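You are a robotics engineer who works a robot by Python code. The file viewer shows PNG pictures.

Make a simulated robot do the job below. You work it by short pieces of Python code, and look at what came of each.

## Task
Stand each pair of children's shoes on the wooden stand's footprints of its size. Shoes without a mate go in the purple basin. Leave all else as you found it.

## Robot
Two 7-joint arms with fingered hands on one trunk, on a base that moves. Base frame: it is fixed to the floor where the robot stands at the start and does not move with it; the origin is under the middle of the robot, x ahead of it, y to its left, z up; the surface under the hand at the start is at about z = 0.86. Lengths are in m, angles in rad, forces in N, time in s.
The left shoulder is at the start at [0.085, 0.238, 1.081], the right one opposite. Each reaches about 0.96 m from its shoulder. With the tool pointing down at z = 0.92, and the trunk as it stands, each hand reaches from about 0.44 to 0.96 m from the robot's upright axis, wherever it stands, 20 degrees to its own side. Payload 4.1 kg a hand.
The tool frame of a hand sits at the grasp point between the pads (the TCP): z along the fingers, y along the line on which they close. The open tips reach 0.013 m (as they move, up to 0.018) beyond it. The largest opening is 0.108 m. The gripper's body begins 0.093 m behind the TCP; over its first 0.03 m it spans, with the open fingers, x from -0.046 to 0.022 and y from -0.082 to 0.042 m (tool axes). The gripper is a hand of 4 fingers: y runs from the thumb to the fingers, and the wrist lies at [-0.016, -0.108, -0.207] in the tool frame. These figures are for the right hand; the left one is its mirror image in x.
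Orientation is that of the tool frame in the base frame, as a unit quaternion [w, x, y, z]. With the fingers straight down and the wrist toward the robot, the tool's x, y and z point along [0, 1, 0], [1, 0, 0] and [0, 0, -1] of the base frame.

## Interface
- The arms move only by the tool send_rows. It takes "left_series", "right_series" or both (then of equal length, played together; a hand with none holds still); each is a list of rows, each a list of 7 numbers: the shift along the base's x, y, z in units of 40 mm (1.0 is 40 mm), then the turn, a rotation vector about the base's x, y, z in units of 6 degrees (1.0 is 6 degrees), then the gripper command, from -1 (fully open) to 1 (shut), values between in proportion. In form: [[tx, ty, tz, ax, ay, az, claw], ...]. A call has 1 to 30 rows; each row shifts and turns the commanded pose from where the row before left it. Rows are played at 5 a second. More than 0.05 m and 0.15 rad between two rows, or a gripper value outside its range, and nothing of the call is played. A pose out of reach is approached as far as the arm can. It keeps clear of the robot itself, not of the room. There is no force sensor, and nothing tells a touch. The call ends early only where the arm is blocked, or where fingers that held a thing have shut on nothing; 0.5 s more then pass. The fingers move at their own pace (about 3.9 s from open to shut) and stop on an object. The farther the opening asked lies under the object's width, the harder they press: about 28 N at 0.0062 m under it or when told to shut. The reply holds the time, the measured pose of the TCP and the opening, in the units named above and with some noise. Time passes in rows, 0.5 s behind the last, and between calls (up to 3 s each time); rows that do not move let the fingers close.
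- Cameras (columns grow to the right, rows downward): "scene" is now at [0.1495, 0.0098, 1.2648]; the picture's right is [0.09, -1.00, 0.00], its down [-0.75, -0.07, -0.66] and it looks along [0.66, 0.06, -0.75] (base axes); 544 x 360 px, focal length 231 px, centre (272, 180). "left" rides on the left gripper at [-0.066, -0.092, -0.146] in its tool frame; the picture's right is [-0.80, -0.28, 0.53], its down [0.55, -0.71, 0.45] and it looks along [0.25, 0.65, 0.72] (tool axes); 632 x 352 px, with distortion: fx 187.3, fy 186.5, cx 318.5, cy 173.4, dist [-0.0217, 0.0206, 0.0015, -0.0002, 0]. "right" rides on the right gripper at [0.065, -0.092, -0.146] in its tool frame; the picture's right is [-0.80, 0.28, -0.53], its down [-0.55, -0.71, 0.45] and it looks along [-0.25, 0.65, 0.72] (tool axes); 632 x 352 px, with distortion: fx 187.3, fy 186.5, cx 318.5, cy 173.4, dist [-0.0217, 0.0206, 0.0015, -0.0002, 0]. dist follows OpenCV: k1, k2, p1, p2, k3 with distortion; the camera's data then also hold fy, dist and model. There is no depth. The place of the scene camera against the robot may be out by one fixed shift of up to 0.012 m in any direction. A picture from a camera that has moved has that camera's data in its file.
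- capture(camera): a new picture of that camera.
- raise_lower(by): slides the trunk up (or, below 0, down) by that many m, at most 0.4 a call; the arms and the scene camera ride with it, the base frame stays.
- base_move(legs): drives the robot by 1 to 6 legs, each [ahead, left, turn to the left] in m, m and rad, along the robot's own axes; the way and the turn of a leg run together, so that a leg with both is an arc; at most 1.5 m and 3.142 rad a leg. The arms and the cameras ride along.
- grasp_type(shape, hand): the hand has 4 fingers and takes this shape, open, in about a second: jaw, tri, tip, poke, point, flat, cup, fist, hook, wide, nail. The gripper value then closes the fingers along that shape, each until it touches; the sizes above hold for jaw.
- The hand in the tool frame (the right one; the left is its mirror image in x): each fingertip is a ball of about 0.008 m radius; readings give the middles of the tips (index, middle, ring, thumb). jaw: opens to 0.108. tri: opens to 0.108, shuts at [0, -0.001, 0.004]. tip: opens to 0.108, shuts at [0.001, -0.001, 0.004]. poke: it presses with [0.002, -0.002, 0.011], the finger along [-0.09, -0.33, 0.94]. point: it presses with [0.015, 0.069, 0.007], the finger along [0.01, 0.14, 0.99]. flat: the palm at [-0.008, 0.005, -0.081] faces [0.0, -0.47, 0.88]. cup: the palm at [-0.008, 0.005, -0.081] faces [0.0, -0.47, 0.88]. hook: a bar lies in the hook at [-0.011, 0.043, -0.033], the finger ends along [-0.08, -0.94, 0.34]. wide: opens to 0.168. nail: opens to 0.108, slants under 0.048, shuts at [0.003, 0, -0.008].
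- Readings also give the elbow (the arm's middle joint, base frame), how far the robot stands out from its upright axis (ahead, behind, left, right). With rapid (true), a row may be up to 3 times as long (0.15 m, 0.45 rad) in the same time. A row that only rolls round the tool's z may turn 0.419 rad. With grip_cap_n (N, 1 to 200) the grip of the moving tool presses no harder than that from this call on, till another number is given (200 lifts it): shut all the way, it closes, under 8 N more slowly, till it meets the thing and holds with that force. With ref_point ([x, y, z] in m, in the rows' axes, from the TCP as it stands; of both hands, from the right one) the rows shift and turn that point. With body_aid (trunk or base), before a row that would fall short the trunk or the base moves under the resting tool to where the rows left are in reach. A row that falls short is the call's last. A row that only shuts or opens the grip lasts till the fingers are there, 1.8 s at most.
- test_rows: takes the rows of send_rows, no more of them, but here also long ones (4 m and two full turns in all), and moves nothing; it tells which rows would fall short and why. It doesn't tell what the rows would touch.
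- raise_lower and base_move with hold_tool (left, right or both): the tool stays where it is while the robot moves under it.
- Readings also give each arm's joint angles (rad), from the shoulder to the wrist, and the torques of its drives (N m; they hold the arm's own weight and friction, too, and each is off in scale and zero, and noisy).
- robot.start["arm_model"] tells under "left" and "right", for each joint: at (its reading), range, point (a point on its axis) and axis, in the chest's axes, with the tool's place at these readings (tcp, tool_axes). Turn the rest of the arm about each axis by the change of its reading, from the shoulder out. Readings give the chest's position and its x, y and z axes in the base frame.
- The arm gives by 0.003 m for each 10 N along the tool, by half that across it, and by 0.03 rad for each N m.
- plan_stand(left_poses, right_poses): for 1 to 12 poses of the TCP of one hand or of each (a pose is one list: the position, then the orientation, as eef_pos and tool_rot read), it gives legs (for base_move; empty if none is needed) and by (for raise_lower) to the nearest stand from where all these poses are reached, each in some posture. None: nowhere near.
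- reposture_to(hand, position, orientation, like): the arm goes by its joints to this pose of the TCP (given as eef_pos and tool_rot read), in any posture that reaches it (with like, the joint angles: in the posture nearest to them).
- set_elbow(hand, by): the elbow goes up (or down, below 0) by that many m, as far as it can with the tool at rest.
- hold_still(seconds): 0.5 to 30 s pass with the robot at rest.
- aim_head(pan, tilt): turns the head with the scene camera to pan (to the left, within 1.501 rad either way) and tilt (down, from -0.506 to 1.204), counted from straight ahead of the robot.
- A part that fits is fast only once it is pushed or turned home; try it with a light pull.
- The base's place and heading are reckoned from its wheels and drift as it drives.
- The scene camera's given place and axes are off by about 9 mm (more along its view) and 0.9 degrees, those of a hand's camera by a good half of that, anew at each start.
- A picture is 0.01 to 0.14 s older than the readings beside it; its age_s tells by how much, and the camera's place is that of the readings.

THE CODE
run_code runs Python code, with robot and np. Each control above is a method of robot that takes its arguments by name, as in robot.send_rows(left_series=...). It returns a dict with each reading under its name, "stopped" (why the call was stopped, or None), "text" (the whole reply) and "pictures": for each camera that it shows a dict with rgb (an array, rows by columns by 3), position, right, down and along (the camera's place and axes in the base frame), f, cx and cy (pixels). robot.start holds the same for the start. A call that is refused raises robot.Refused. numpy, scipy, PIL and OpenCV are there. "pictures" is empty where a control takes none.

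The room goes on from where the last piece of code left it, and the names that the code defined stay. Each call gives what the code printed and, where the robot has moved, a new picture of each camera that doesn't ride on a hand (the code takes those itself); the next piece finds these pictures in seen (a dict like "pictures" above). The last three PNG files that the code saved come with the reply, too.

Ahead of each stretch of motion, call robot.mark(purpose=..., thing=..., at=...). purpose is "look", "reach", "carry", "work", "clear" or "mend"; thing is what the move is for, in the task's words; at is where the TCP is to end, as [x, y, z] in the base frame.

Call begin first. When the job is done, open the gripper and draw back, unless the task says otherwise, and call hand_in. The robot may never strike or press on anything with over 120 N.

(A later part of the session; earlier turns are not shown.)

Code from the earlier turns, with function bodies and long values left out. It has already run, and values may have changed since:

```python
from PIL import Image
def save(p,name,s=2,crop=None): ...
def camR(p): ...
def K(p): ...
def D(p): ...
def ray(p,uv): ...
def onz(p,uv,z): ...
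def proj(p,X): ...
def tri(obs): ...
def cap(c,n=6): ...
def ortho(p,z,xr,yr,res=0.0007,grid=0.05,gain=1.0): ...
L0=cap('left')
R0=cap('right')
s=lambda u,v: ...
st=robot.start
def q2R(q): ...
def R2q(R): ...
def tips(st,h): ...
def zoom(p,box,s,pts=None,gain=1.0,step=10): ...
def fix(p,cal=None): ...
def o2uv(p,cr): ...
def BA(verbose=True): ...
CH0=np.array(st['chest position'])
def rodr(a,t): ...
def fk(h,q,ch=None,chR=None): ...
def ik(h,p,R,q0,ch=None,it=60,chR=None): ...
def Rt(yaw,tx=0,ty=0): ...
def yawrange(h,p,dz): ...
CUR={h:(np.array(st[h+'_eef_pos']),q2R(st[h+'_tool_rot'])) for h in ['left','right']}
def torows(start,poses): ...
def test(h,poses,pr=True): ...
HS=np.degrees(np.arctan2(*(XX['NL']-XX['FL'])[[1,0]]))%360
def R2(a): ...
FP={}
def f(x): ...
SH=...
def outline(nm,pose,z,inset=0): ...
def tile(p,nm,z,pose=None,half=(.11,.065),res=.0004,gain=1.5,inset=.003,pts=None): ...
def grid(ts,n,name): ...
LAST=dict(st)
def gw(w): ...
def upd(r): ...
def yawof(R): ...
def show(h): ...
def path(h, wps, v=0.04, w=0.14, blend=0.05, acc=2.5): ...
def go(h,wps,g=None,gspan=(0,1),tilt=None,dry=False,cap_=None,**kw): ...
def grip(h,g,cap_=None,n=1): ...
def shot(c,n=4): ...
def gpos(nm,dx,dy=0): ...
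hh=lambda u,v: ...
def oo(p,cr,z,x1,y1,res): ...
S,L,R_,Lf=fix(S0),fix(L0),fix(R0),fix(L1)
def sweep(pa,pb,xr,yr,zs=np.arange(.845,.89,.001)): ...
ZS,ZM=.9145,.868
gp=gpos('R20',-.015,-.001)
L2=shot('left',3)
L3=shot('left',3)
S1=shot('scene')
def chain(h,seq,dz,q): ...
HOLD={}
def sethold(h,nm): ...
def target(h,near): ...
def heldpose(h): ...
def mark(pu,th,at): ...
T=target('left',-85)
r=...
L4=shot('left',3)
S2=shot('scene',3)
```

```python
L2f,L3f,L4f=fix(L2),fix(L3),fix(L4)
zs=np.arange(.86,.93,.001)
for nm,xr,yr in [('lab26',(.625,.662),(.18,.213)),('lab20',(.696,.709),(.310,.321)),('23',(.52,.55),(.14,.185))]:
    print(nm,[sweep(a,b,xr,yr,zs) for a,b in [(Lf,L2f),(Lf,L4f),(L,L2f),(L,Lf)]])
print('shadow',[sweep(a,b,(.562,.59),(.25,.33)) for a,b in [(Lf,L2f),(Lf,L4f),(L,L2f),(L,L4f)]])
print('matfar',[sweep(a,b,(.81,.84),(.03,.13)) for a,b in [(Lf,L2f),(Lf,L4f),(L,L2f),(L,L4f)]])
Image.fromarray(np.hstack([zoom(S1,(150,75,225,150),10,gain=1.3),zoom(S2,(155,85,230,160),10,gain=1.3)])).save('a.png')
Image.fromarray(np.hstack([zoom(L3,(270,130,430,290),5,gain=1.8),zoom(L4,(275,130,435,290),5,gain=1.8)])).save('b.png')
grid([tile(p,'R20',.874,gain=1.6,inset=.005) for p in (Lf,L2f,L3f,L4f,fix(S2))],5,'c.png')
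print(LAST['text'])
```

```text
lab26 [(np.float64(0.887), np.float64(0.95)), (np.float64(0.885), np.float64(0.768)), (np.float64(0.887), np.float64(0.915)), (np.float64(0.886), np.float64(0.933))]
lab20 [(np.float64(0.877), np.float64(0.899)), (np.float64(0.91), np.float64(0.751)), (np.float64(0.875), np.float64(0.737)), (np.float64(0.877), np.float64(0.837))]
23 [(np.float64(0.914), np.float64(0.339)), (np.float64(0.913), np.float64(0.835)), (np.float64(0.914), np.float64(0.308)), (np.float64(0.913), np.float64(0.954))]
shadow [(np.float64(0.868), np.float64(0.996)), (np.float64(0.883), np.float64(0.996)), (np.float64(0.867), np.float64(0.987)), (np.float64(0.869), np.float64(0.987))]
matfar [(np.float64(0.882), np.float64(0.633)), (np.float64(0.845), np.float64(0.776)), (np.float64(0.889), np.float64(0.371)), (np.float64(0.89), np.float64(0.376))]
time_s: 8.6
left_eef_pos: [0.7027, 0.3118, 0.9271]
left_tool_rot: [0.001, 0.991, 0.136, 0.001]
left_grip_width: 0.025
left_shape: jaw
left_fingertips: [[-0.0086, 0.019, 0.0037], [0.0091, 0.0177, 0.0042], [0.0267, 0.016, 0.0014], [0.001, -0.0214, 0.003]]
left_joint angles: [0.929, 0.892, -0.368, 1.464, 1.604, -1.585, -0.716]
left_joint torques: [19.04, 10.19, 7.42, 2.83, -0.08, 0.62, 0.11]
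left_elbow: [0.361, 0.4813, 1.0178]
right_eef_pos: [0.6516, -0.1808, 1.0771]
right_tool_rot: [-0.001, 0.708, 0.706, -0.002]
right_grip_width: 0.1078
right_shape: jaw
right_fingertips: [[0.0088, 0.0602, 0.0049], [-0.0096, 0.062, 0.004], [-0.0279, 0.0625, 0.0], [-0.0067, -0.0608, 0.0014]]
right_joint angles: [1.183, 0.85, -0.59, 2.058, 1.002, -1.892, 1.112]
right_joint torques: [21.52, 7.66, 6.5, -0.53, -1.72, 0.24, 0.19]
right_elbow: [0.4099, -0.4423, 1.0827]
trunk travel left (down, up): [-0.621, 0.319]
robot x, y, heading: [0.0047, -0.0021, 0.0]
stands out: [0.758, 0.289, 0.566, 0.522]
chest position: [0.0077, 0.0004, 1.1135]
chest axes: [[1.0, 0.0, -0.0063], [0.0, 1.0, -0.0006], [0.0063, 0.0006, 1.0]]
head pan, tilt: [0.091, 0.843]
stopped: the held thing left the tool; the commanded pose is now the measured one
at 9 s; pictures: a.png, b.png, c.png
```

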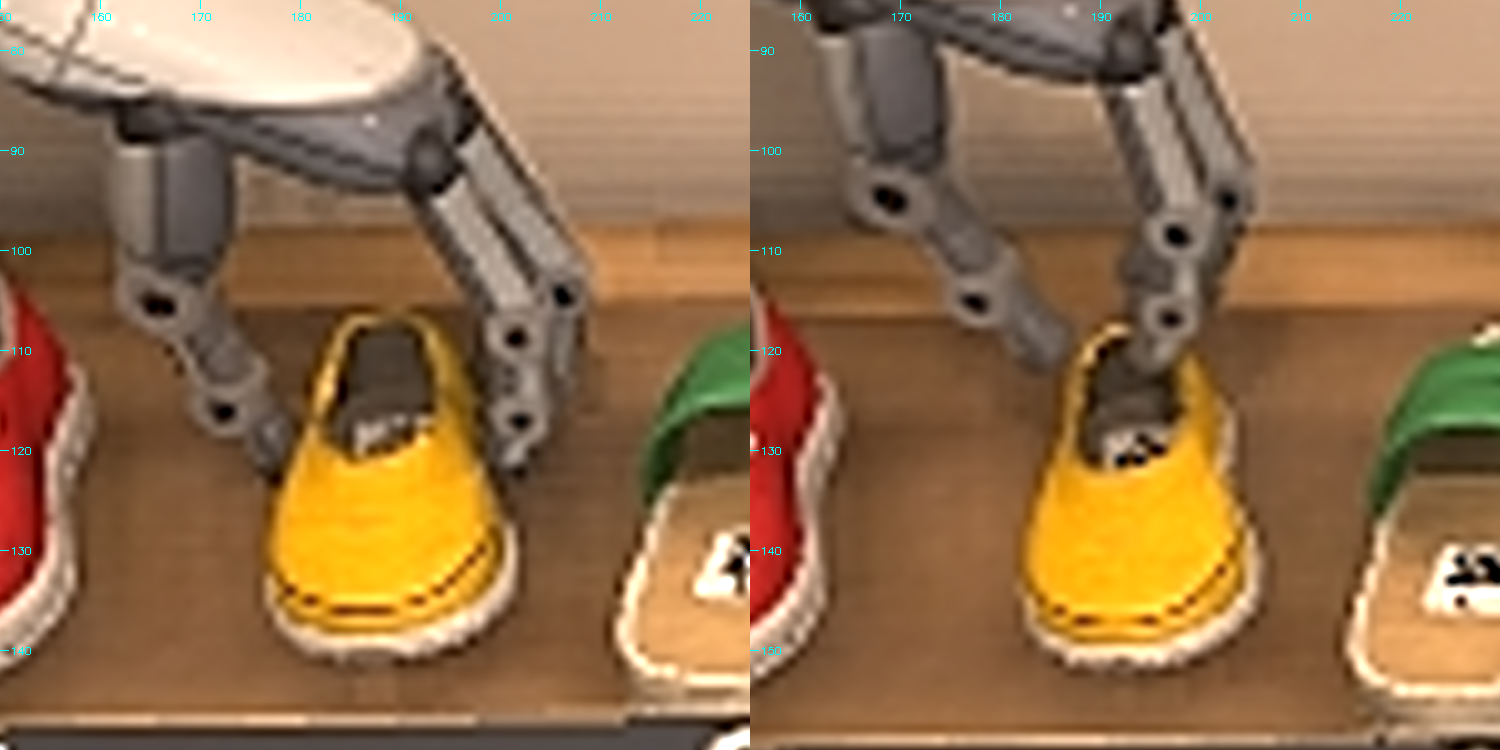

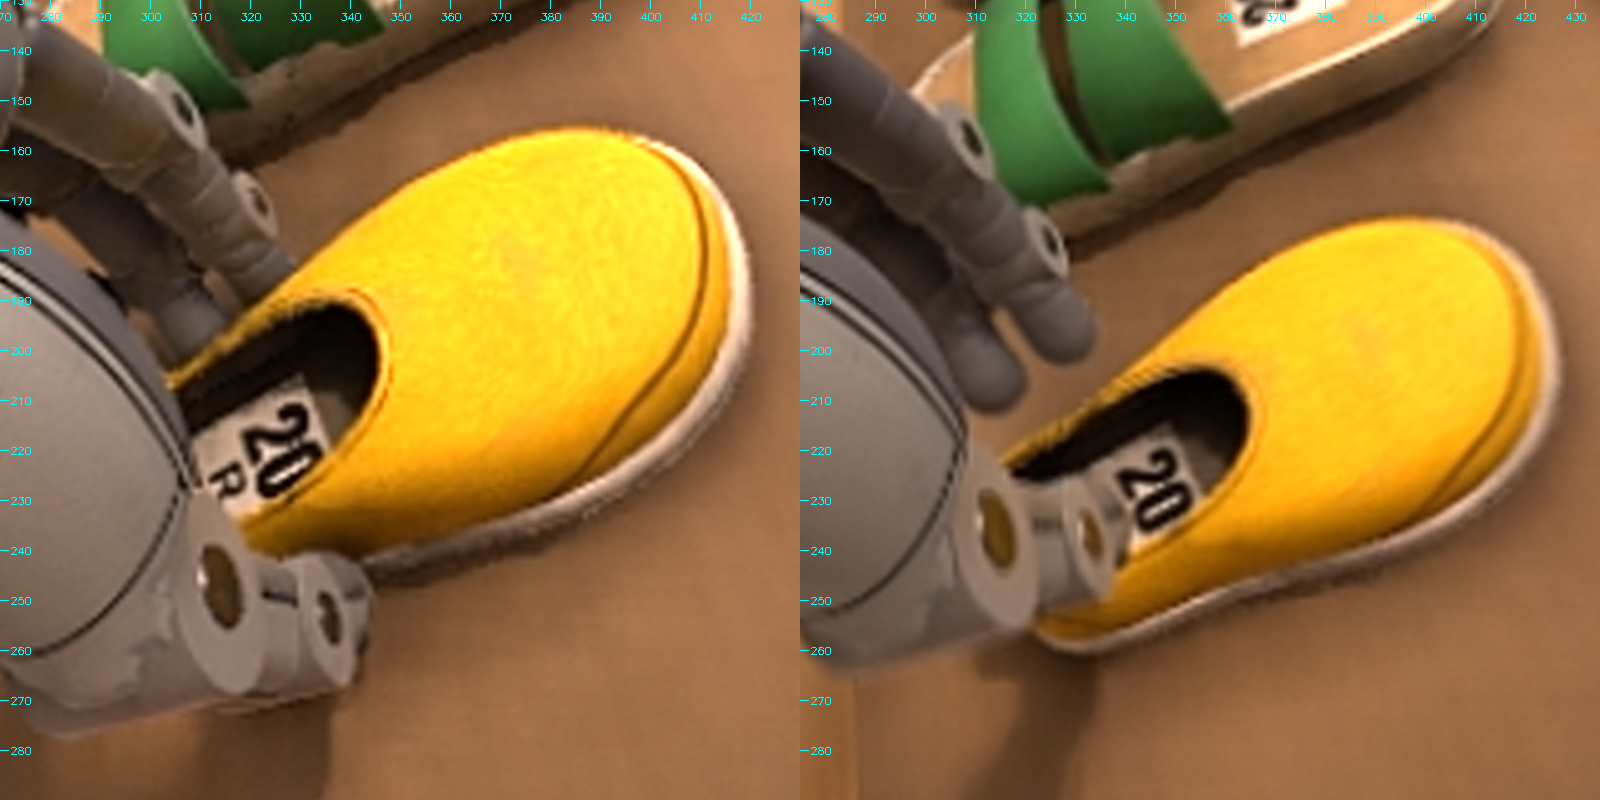

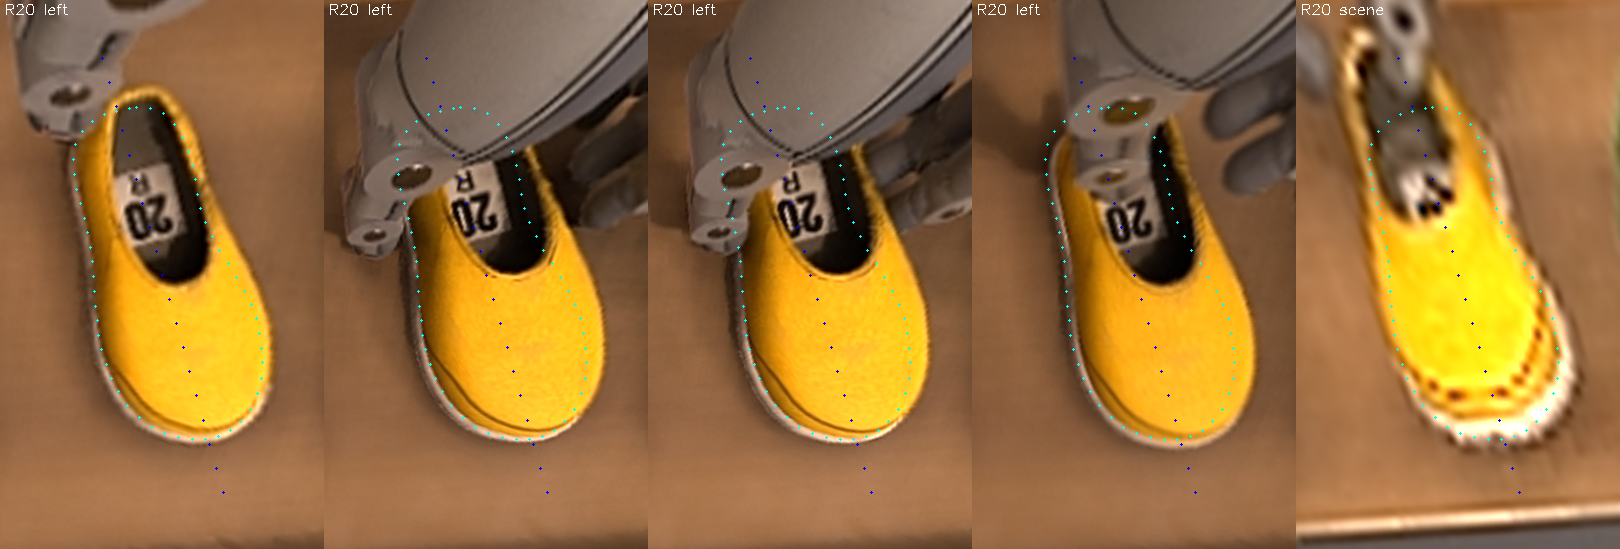

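```python
ZS,ZM=.9135,.867
SH['R20']=[.680,.3085,195.5]
gp=np.array([.696,.3132])
mark('mend','yellow shoe, size 20, right',[*gp,.881])
r=grip('left',gw(.068))
r=go('left',[(gp[0],gp[1],.881,-74.5)],v=.015)
r=grip('left',1.,cap_=20,n=4)
L5=shot('left',3); Image.fromarray(zoom(L5,(270,130,430,290),5,gain=1.8)).save('a.png')
print(LAST['left_joint torques'])
```

```text
t 10.6 stopped None left [0.6998 0.312  0.9283] yaw -74.4 z [ 0.005 -0.003 -1.   ] w 0.0691 elbow [0.3648, 0.4846, 1.0225] q [0.927, 0.892, -0.368, 1.464, 1.604, -1.585, -0.716] base [0.0046, -0.0021, 0.0] chest [0.0055, 0.0007, 1.1152]
[[-0.0099, 0.0404, 0.0036], [0.0097, 0.0408, 0.0042], [0.0272, 0.0418, -0.0001], [0.0039, -0.0418, 0.0023]]
6 rows
t 12.3 stopped None left [0.6948 0.3129 0.8825] yaw -74.4 z [ 0.006 -0.003 -1.   ] w 0.0692 elbow [0.3527, 0.4817, 0.9936] q [0.85, 0.874, -0.377, 1.478, 1.571, -1.529, -0.756] base [0.0046, -0.0021, 0.0] chest [0.005, 0.0005, 1.1153]
t 14.6 stopped None left [0.6951 0.3132 0.883 ] yaw -74.5 z [-0.003  0.006 -1.   ] w 0.0468 elbow [0.3552, 0.4834, 0.9942] q [0.86, 0.873, -0.384, 1.471, 1.569, -1.539, -0.752] base [0.0046, -0.0021, 0.0] chest [0.0051, 0.0004, 1.1152]
[[-0.0089, 0.0336, 0.0043], [0.0097, 0.0304, 0.0043], [0.0272, 0.0274, -0.0008], [0.0033, -0.0308, 0.0029]]
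[17.02, 9.26, 5.62, 2.31, -0.15, 0.19, 0.04]
at 15 s; pictures: scene, a.png
```

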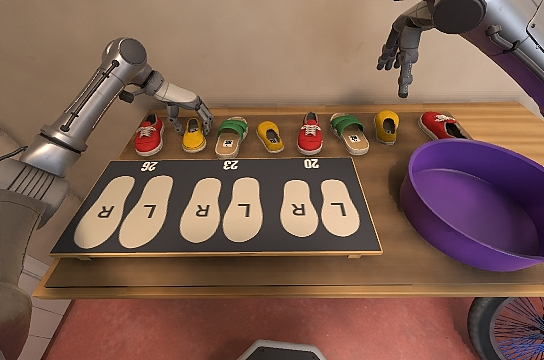

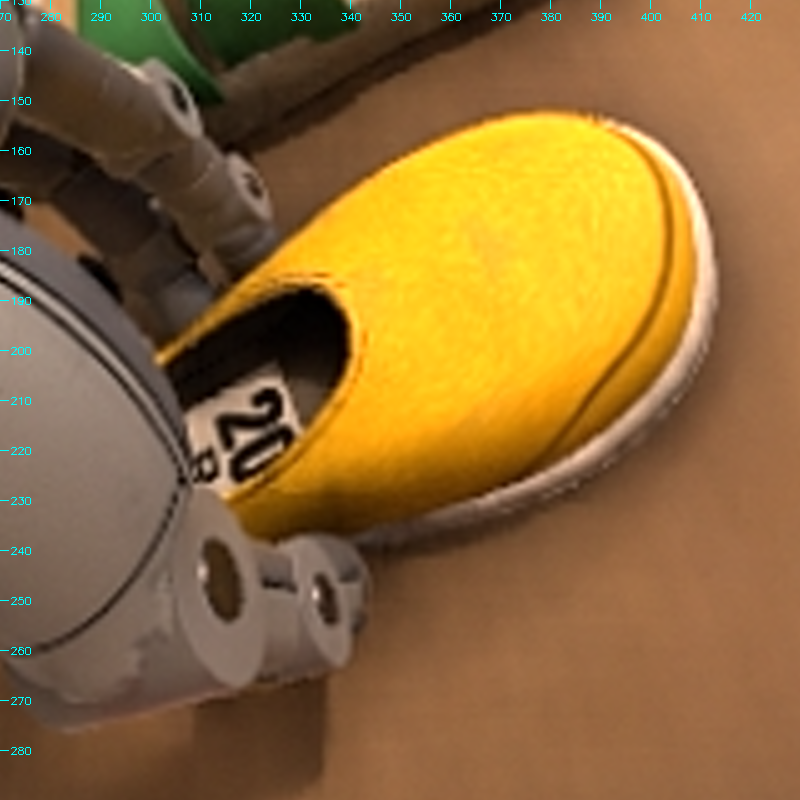

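```python
sethold('left','R20'); T=target('left',-85); print(HOLD,T)
mark('carry','yellow shoe, size 20, right',T)
p=CUR['left'][0]
r=go('left',[(p[0]-.003,p[1],.925,-74.5)],v=.012)
L6=shot('left',3); Image.fromarray(np.hstack([zoom(L5,(270,130,430,290),5,gain=1.8),zoom(L6,(270,130,430,290),5,gain=1.8)])).save('a.png')
print(LAST['left_joint torques'],LAST['left_fingertips'])
```

```text
{'left': {'nm': 'R20', 'off': array([-0.01580684, -0.00049376]), 'dyaw': np.float64(-269.9853570061469), 'dz': np.float64(0.016000000000000014)}} [ 4.40895486e-01  1.25041457e-03  9.29500000e-01 -8.51764038e+01]
6 rows
t 16.3 stopped None left [0.6944 0.3134 0.9228] yaw -74.4 z [-0.001 -0.006 -1.   ] w 0.0461 elbow [0.3587, 0.4866, 1.0175] q [0.904, 0.895, -0.36, 1.487, 1.607, -1.583, -0.709] base [0.0046, -0.0021, 0.0] chest [0.0055, 0.0007, 1.1152]
[19.76, 9.19, 7.29, 2.39, -0.12, 0.67, 0.05] [[-0.0089, 0.0336, 0.0043], [0.0097, 0.0304, 0.0043], [0.0268, 0.0268, 0.0001], [0.0027, -0.032, 0.0038]]
at 16 s; pictures: scene, a.png
```

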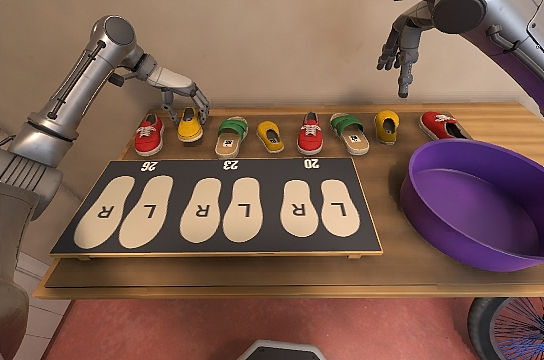

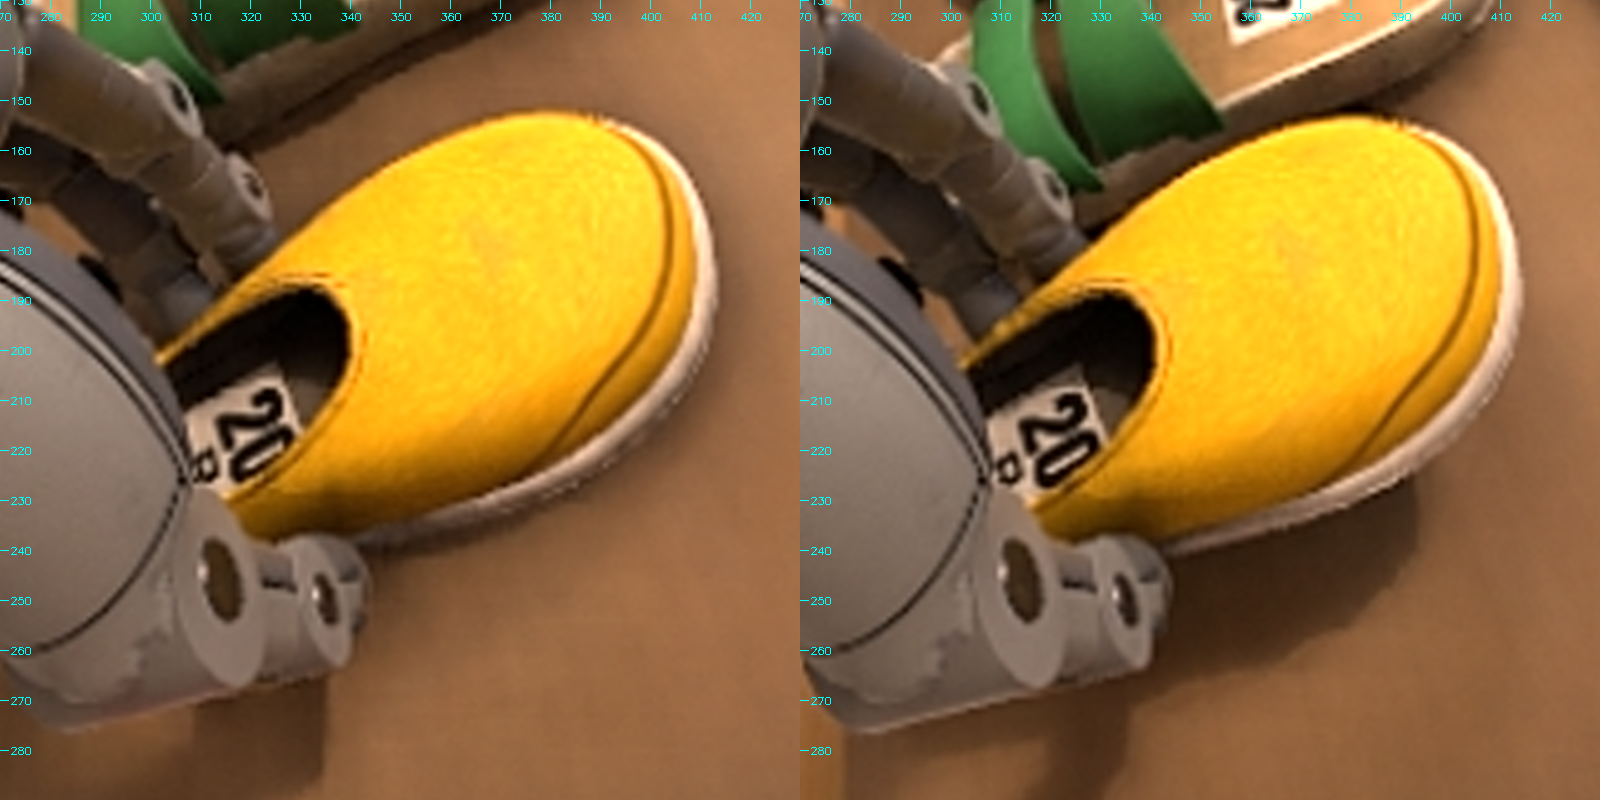

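```python
r=robot.raise_lower(by=.085); upd(r); show('left')
if not r['stopped']:
    r=go('left',[(T[0]+.012,T[1]+.015,.99,T[3]),(T[0],T[1],T[2]+.018,T[3])],v=.032)
L7=shot('left',3);S3=shot('scene',3); save(L7,'a.png',2); save(S3,'b.png',2.5)
print(LAST['left_joint torques'],LAST['left_fingertips'])
def heldview(h,pics,name,zo=.006,inset=.005):
    nm=HOLD[h]['nm']; pose,zb=heldpose(h); print('held',pose.round(4),round(zb,4),'foot',FP[nm].round(4))
    ts=[tile(fix(p),nm,zb+zo,pose,gain=1.6 if p['name']!='scene' else 1.1,inset=inset) for p in pics]+[tile(fix(p),nm,ZS,np.r_[FP[nm],HS],gain=1.3 if p['name']!='scene' else 1,inset=0) for p in pics]
    grid(ts,len(ts),name)
heldview('left',[L7,S3],'c.png')
```

```text
t 18.0 stopped None left [0.6957 0.3124 1.0065] yaw -74.4 z [-0.003 -0.006 -1.   ] w 0.0461 elbow [0.3584, 0.4863, 1.0991] q [0.904, 0.897, -0.365, 1.485, 1.609, -1.58, -0.709] base [0.0046, -0.0021, 0.0] chest [0.0059, 0.0003, 1.2006]
16 rows
t 22.4 stopped None left [4.372e-01 4.000e-04 9.487e-01] yaw -85.5 z [ 0.004  0.002 -1.   ] w 0.0461 elbow [0.3561, 0.397, 0.9878] q [0.761, 0.586, -0.754, 2.402, 1.15, -1.491, 0.103] base [0.0046, -0.0021, 0.0] chest [0.0045, -0.0003, 1.1994]
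[13.94, 2.99, 6.33, 2.51, -0.76, 0.99, 0.04] [[-0.0077, 0.0335, 0.0048], [0.0097, 0.0304, 0.0043], [0.0268, 0.0268, 0.0001], [0.0027, -0.032, 0.0038]]
held [ 4.215000e-01 -1.300000e-03  1.844568e+02] 0.9327 foot [ 0.4252 -0.0006]
at 22 s; pictures: scene, a.png, b.png, c.png
```

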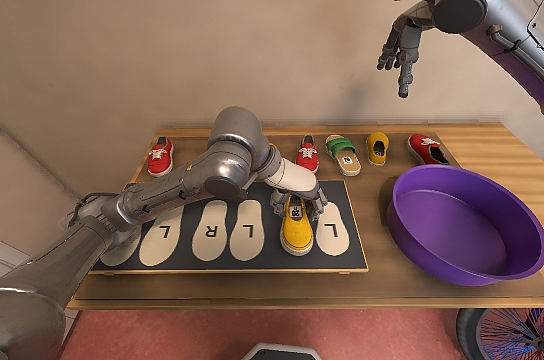

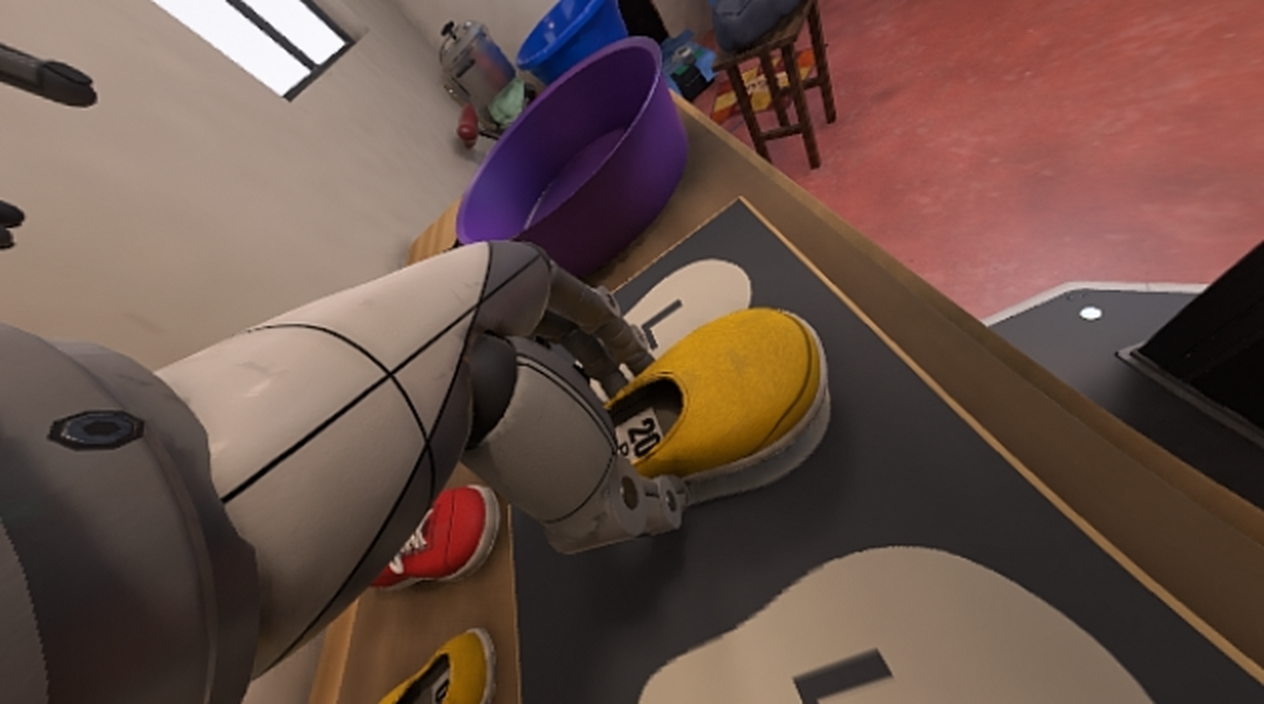

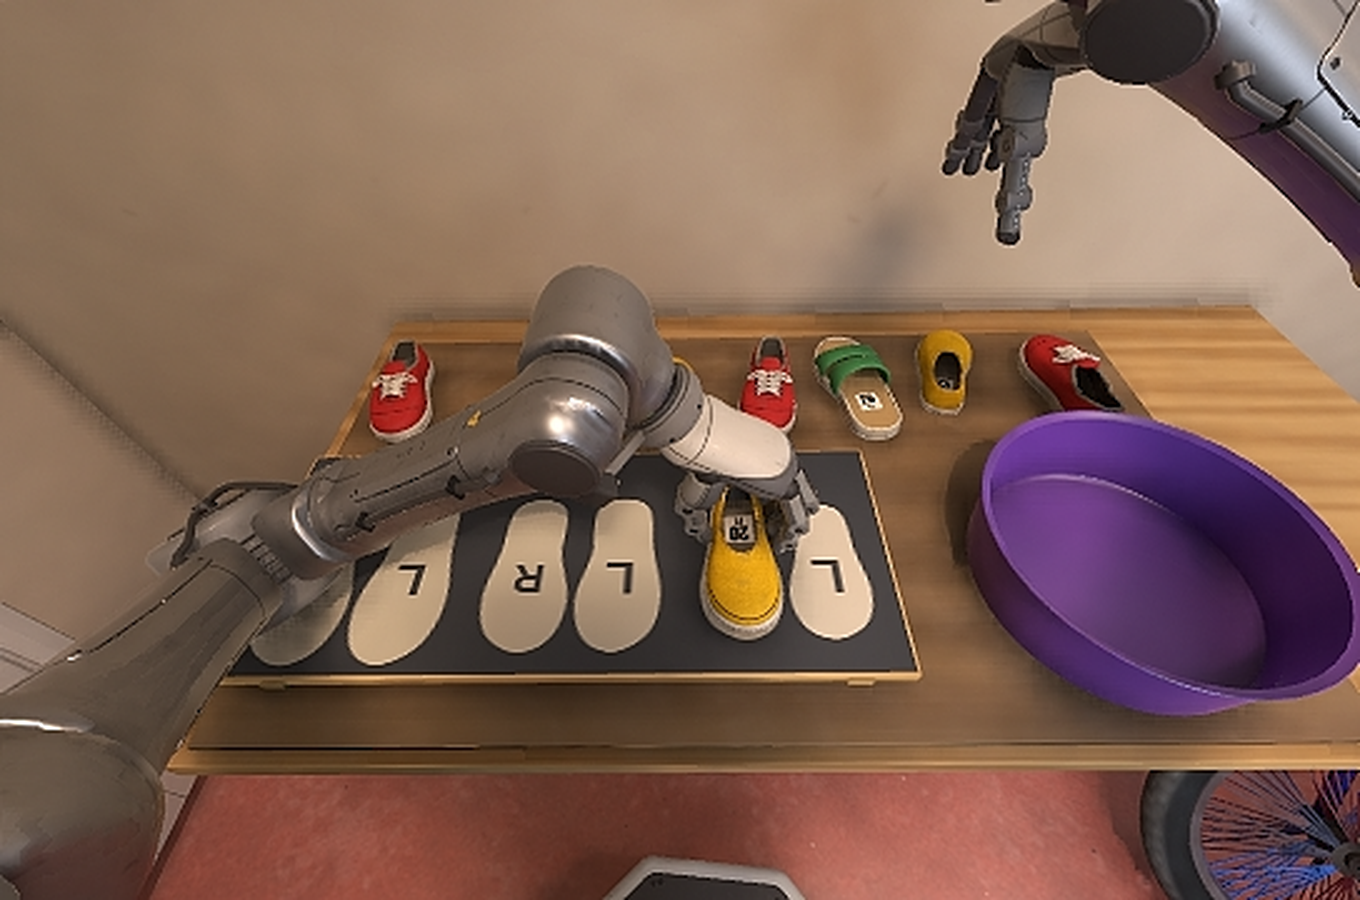

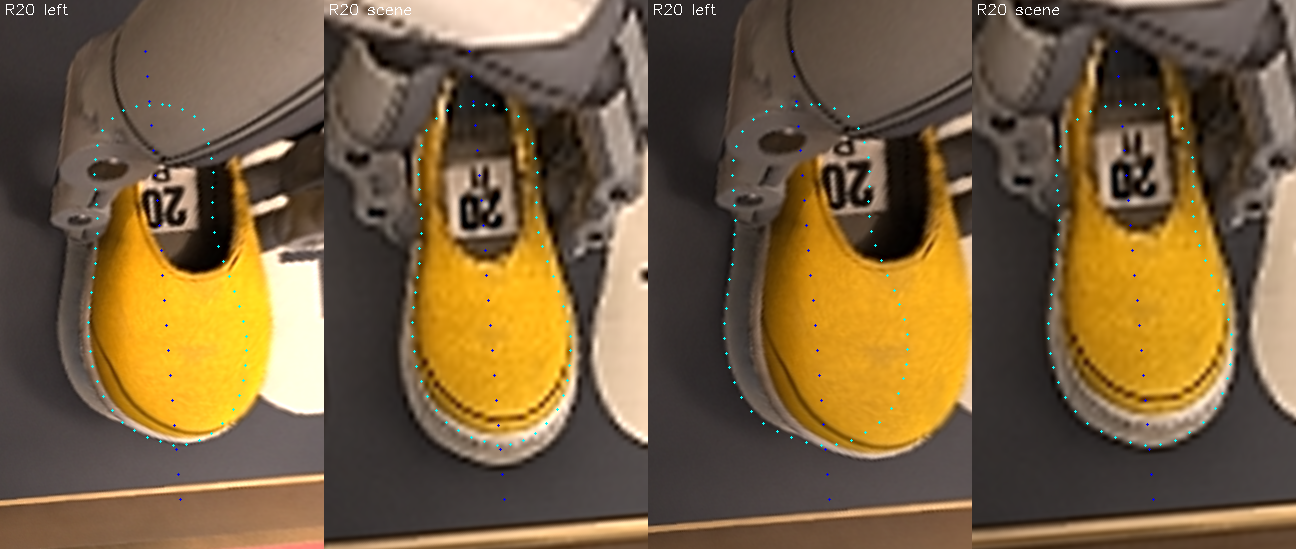

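```python
r=robot.set_elbow(hand='left',by=.2); upd(r); show('left')
r=go('left',[(T[0],T[1]+.001,T[2]+.0005,T[3]+1.2)],v=.012)
print(LAST['left_joint torques'])
mark('clear','yellow shoe, size 20, right',[T[0],T[1],1.02])
r=grip('left',gw(.066))
L8=shot('left',3);S4=shot('scene',3); heldview('left',[L8,S4],'c.png')
```

```text
t 23.8 stopped None left [4.373e-01 5.000e-04 9.485e-01] yaw -85.5 z [ 0.008  0.002 -1.   ] w 0.0459 elbow [0.4058, 0.4513, 1.1771] q [1.241, 0.913, -1.342, 2.417, 1.15, -0.883, 0.339] base [0.0046, -0.0021, 0.0] chest [0.0047, -0.0001, 1.1997]
4 rows
t 25.1 stopped None left [0.4432 0.004  0.9313] yaw -84.0 z [ 0.002  0.002 -1.   ] w 0.0463 elbow [0.4019, 0.4514, 1.1621] q [1.199, 0.906, -1.356, 2.398, 1.098, -0.88, 0.349] base [0.0046, -0.0021, 0.0] chest [0.0047, -0.0001, 1.1997]
[15.76, 4.75, 7.91, 1.3, -0.96, 0.97, 0.05]
t 26.5 stopped None left [0.4432 0.004  0.9316] yaw -84.0 z [ 0.002  0.002 -1.   ] w 0.0648 elbow [0.4019, 0.4514, 1.1621] q [1.201, 0.906, -1.356, 2.398, 1.1, -0.88, 0.347] base [0.0046, -0.0021, 0.0] chest [0.0046, -0.0001, 1.1997]
[[-0.0095, 0.0411, 0.0038], [0.0094, 0.0402, 0.005], [0.0273, 0.0406, 0.0003], [0.004, -0.0412, 0.0034]]
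held [4.275000e-01 1.900000e-03 1.859448e+02] 0.9156 foot [ 0.4252 -0.0006]
at 27 s; pictures: scene, c.png
```

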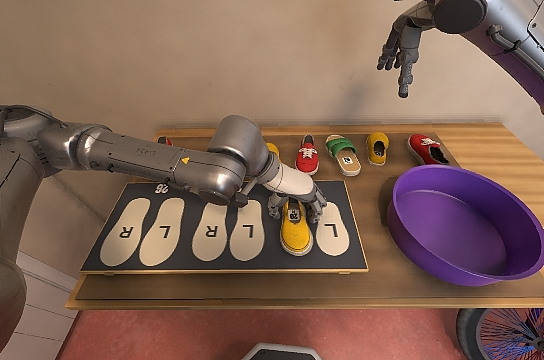

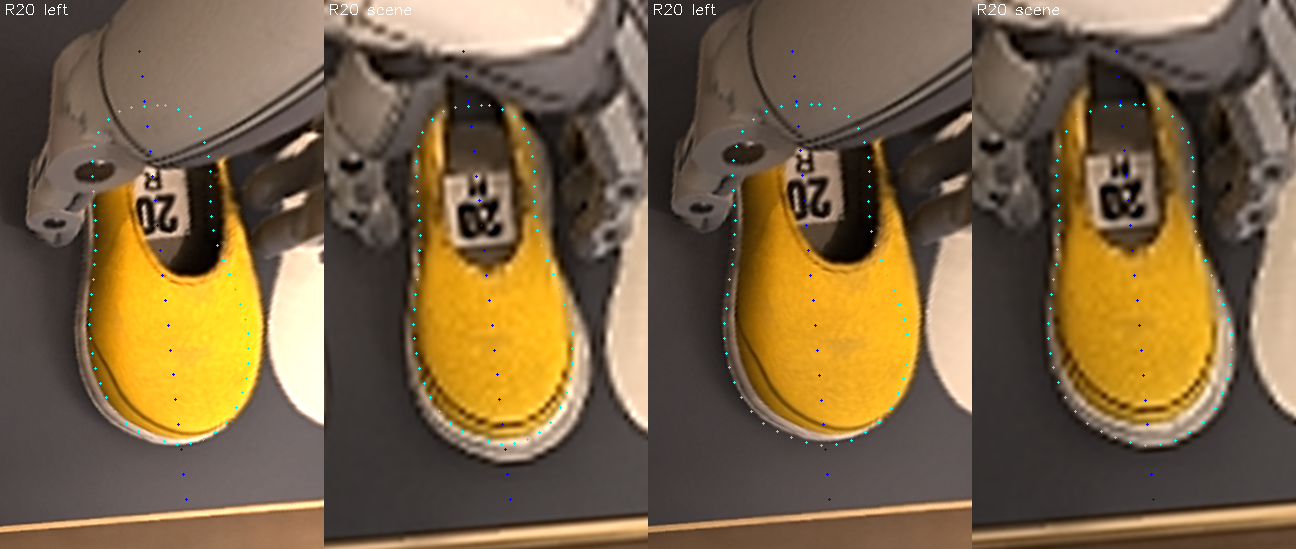

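```python
gp=gpos('R23',-.017,-.001); vp=gpos('R23',-.03,.07); print(gp,vp)
mark('reach','red shoe, size 23, right',[*gp,.882])
p=CUR['left'][0]
r=go('left',[(p[0],p[1],1.02,-84),(vp[0],vp[1],1.02,-78)],g=gw(.084),gspan=(.3,1))
L9=shot('left',4); save(L9,'a.png',2)
S5=shot('scene',3)
grid([tile(fix(L9),'R23',.878,gain=2.2,res=.0003),tile(fix(S5),'R23',.874,gain=1.1,res=.0003),tile(fix(S5),'R20',ZS,np.r_[FP['R20'],HS],gain=1.,res=.0003,inset=0)],3,'b.png')
```

```text
[0.6864206  0.44201265] [0.71389825 0.37526702]
16 rows
t 30.4 stopped None left [0.7162 0.3776 1.0156] yaw -77.9 z [-0.005 -0.007 -1.   ] w 0.0831 elbow [0.3597, 0.5085, 1.2279] q [1.272, 1.131, -1.054, 1.185, 2.129, -1.347, -1.08] base [0.0046, -0.0021, 0.0] chest [0.0047, 0.0003, 1.2003]
at 30 s; pictures: scene, a.png, b.png
```

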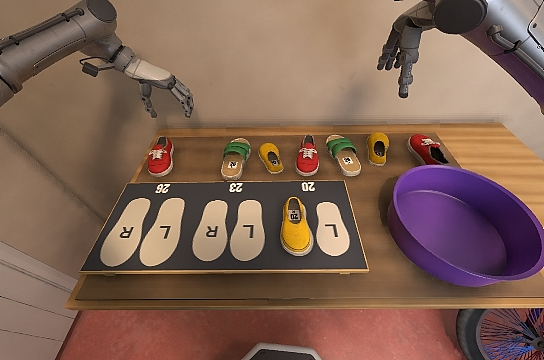

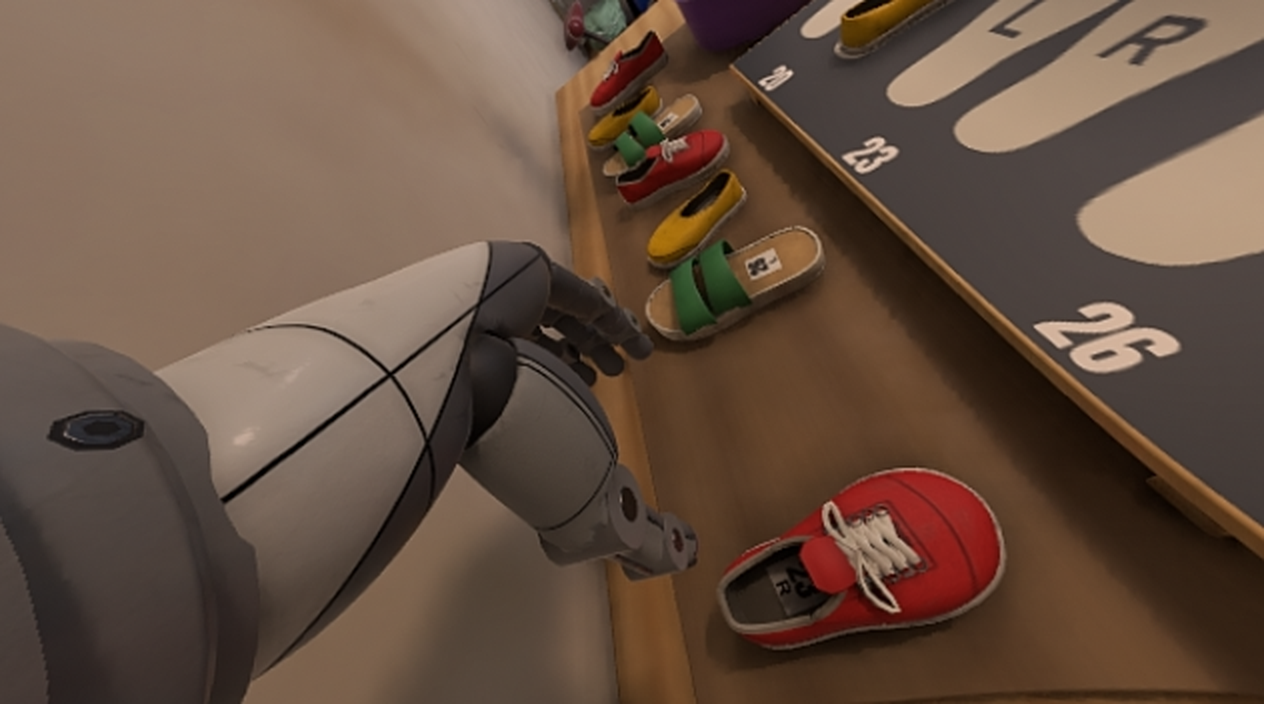

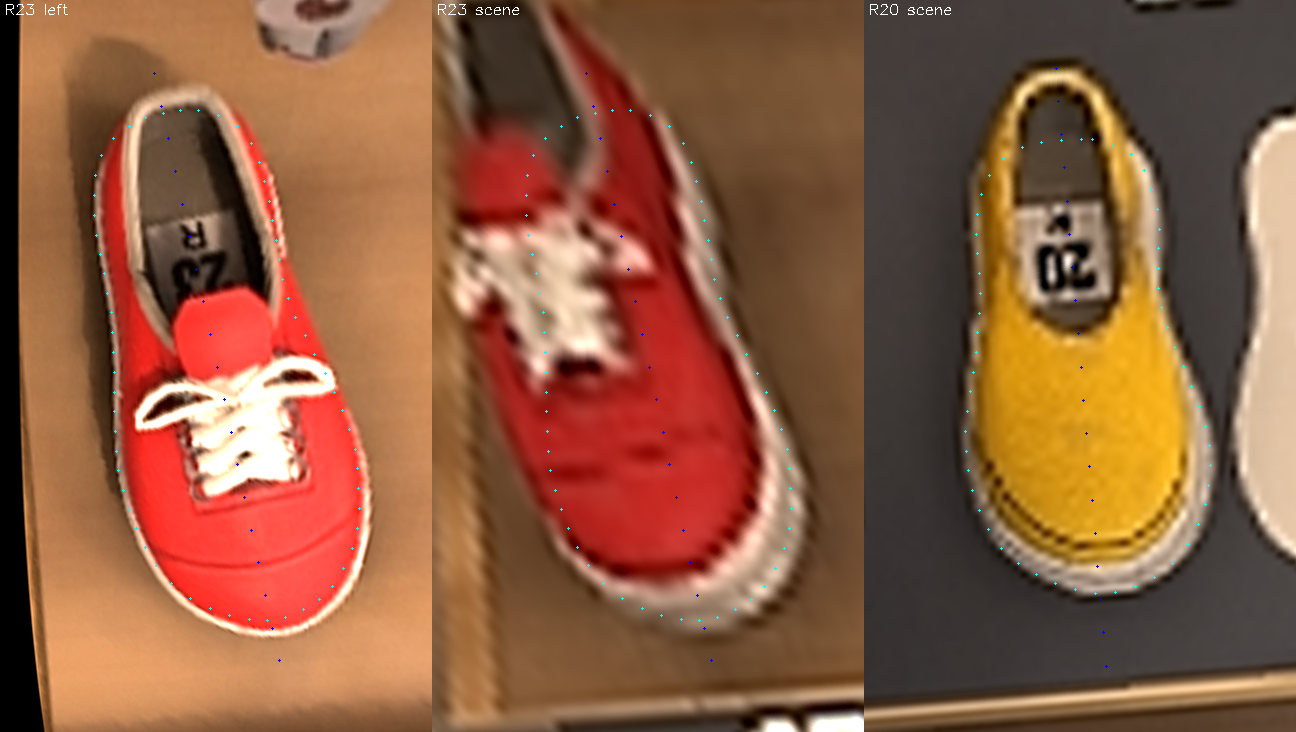

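```python
CAMT={}
for h,p in [('left',L0),('right',R0)]:
    Rr=q2R(st[h+'_tool_rot']); CAMT[h]=(Rr.T@(p['position']-st[h+'_eef_pos']),Rr.T@camR(p))
def settle(h):
    p=robot.capture(camera=h)['pictures'][h]; Rr=camR(p)@CAMT[h][1].T; U,_,Vt=np.linalg.svd(Rr); Rr=U@Vt
    x=p['position']-Rr@CAMT[h][0]; print('settled',x.round(4),'diff',((x-CUR[h][0])*1000).round(1)); CUR[h]=(x,Rr)
settle('left')
SH['R23']=[.668,.4372,192]; gp=gpos('R23',-.018,-.0015)
mark('reach','red shoe, size 23, right',[*gp,.882])
r=go('left',[(gp[0],gp[1],.975,-78),(gp[0],gp[1],.8815,-78)],v=.028,blend=.035,g=gw(.08))
print(gp,LAST['left_joint torques'])
if not r['stopped'] and CUR['left'][0][2]<.886:
    r=grip('left',1.,cap_=20,n=4)
L10=shot('left',3); save(L10,'a.png',2)
grid([tile(fix(L10),'R23',.878,gain=2.,res=.0003,inset=.002)],1,'b.png')
```

```text
settled [0.7159 0.3785 1.0178] diff [-0.3  0.9  2.2]
9 rows
t 32.7 stopped None left [0.6835 0.439  0.8815] yaw -77.9 z [ 0.002 -0.002 -1.   ] w 0.0802 elbow [0.3381, 0.5264, 1.1647] q [1.042, 1.127, -1.04, 1.122, 2.124, -1.244, -1.312] base [0.0046, -0.0021, 0.0] chest [0.0042, 0.0004, 1.1998]
[0.68529479 0.44240963] [17.39, 10.83, 6.7, 0.07, -0.14, 0.11, 0.09]
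t 35.4 stopped None left [0.6835 0.4387 0.8815] yaw -77.8 z [ 0.002 -0.002 -1.   ] w 0.052 elbow [0.3381, 0.5264, 1.1647] q [1.042, 1.127, -1.042, 1.122, 2.124, -1.246, -1.311] base [0.0046, -0.0021, 0.0] chest [0.0048, 0.0017, 1.1982]
[[-0.0096, 0.0353, 0.0042], [0.0089, 0.0338, 0.0043], [0.0272, 0.0303, 0.0005], [0.0033, -0.0352, 0.0029]]
at 35 s; pictures: scene, a.png, b.png
```

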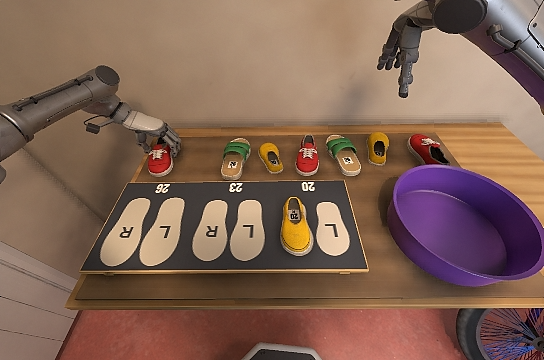

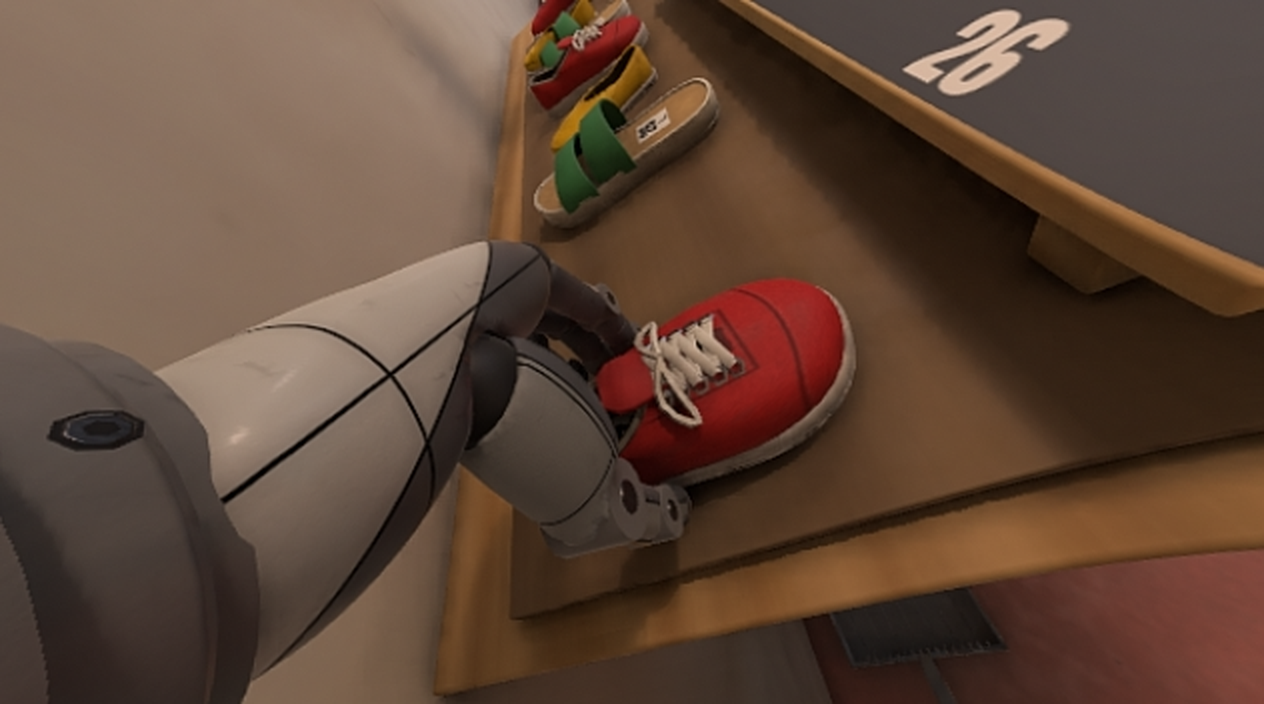

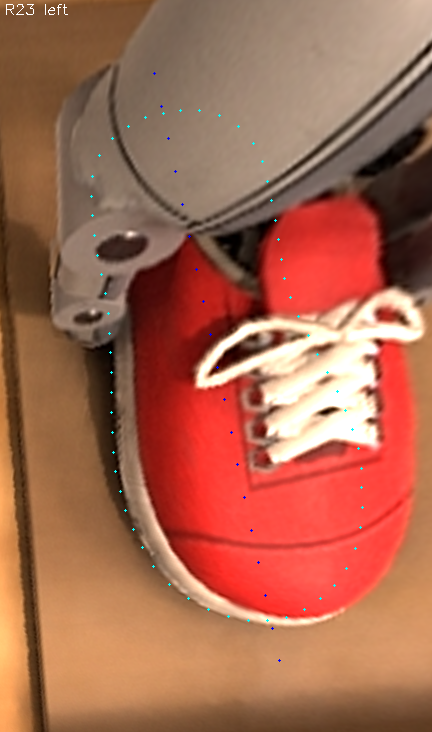

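```python
settle('left'); SH['R23']=[.668,.4355,192]
sethold('left','R23'); T=target('left',-85); print(HOLD,T)
mark('carry','red shoe, size 23, right',T)
p=CUR['left'][0]
w=[(p[0],p[1],.995,-78),(T[0],T[1],.995,T[3]),(T[0],T[1],T[2]+.018,T[3])]
go('left',w,v=.03,acc=4,dry=True)
r=go('left',w,v=.03,acc=4)
L11=shot('left',3);S6=shot('scene',3); save(L11,'a.png',2); heldview('left',[L11,S6],'c.png',zo=.008,inset=.002)
```

```text
settled [0.6867 0.4388 0.8826] diff [3.2 0.1 1.1]
{'left': {'nm': 'R23', 'off': array([-0.0189337 ,  0.00066131]), 'dyaw': np.float64(-269.8042058510382), 'dz': np.float64(0.015618540907584966)}} [  0.4278899    0.19445643   0.92911854 -84.99525263]
20 rows: every row is in reach
20 rows
t 40.7 stopped None left [0.4265 0.1944 0.9476] yaw -85.0 z [-0.004 -0.002 -1.   ] w 0.0505 elbow [0.2461, 0.5835, 1.2343] q [1.038, 1.468, -1.18, 2.508, 1.623, -0.752, -0.284] base [0.0046, -0.0021, 0.0] chest [0.0053, 0.0002, 1.1987]
held [  0.4076   0.1935 184.8482] 0.932 foot [0.409  0.1935]
at 41 s; pictures: scene, a.png, c.png
```

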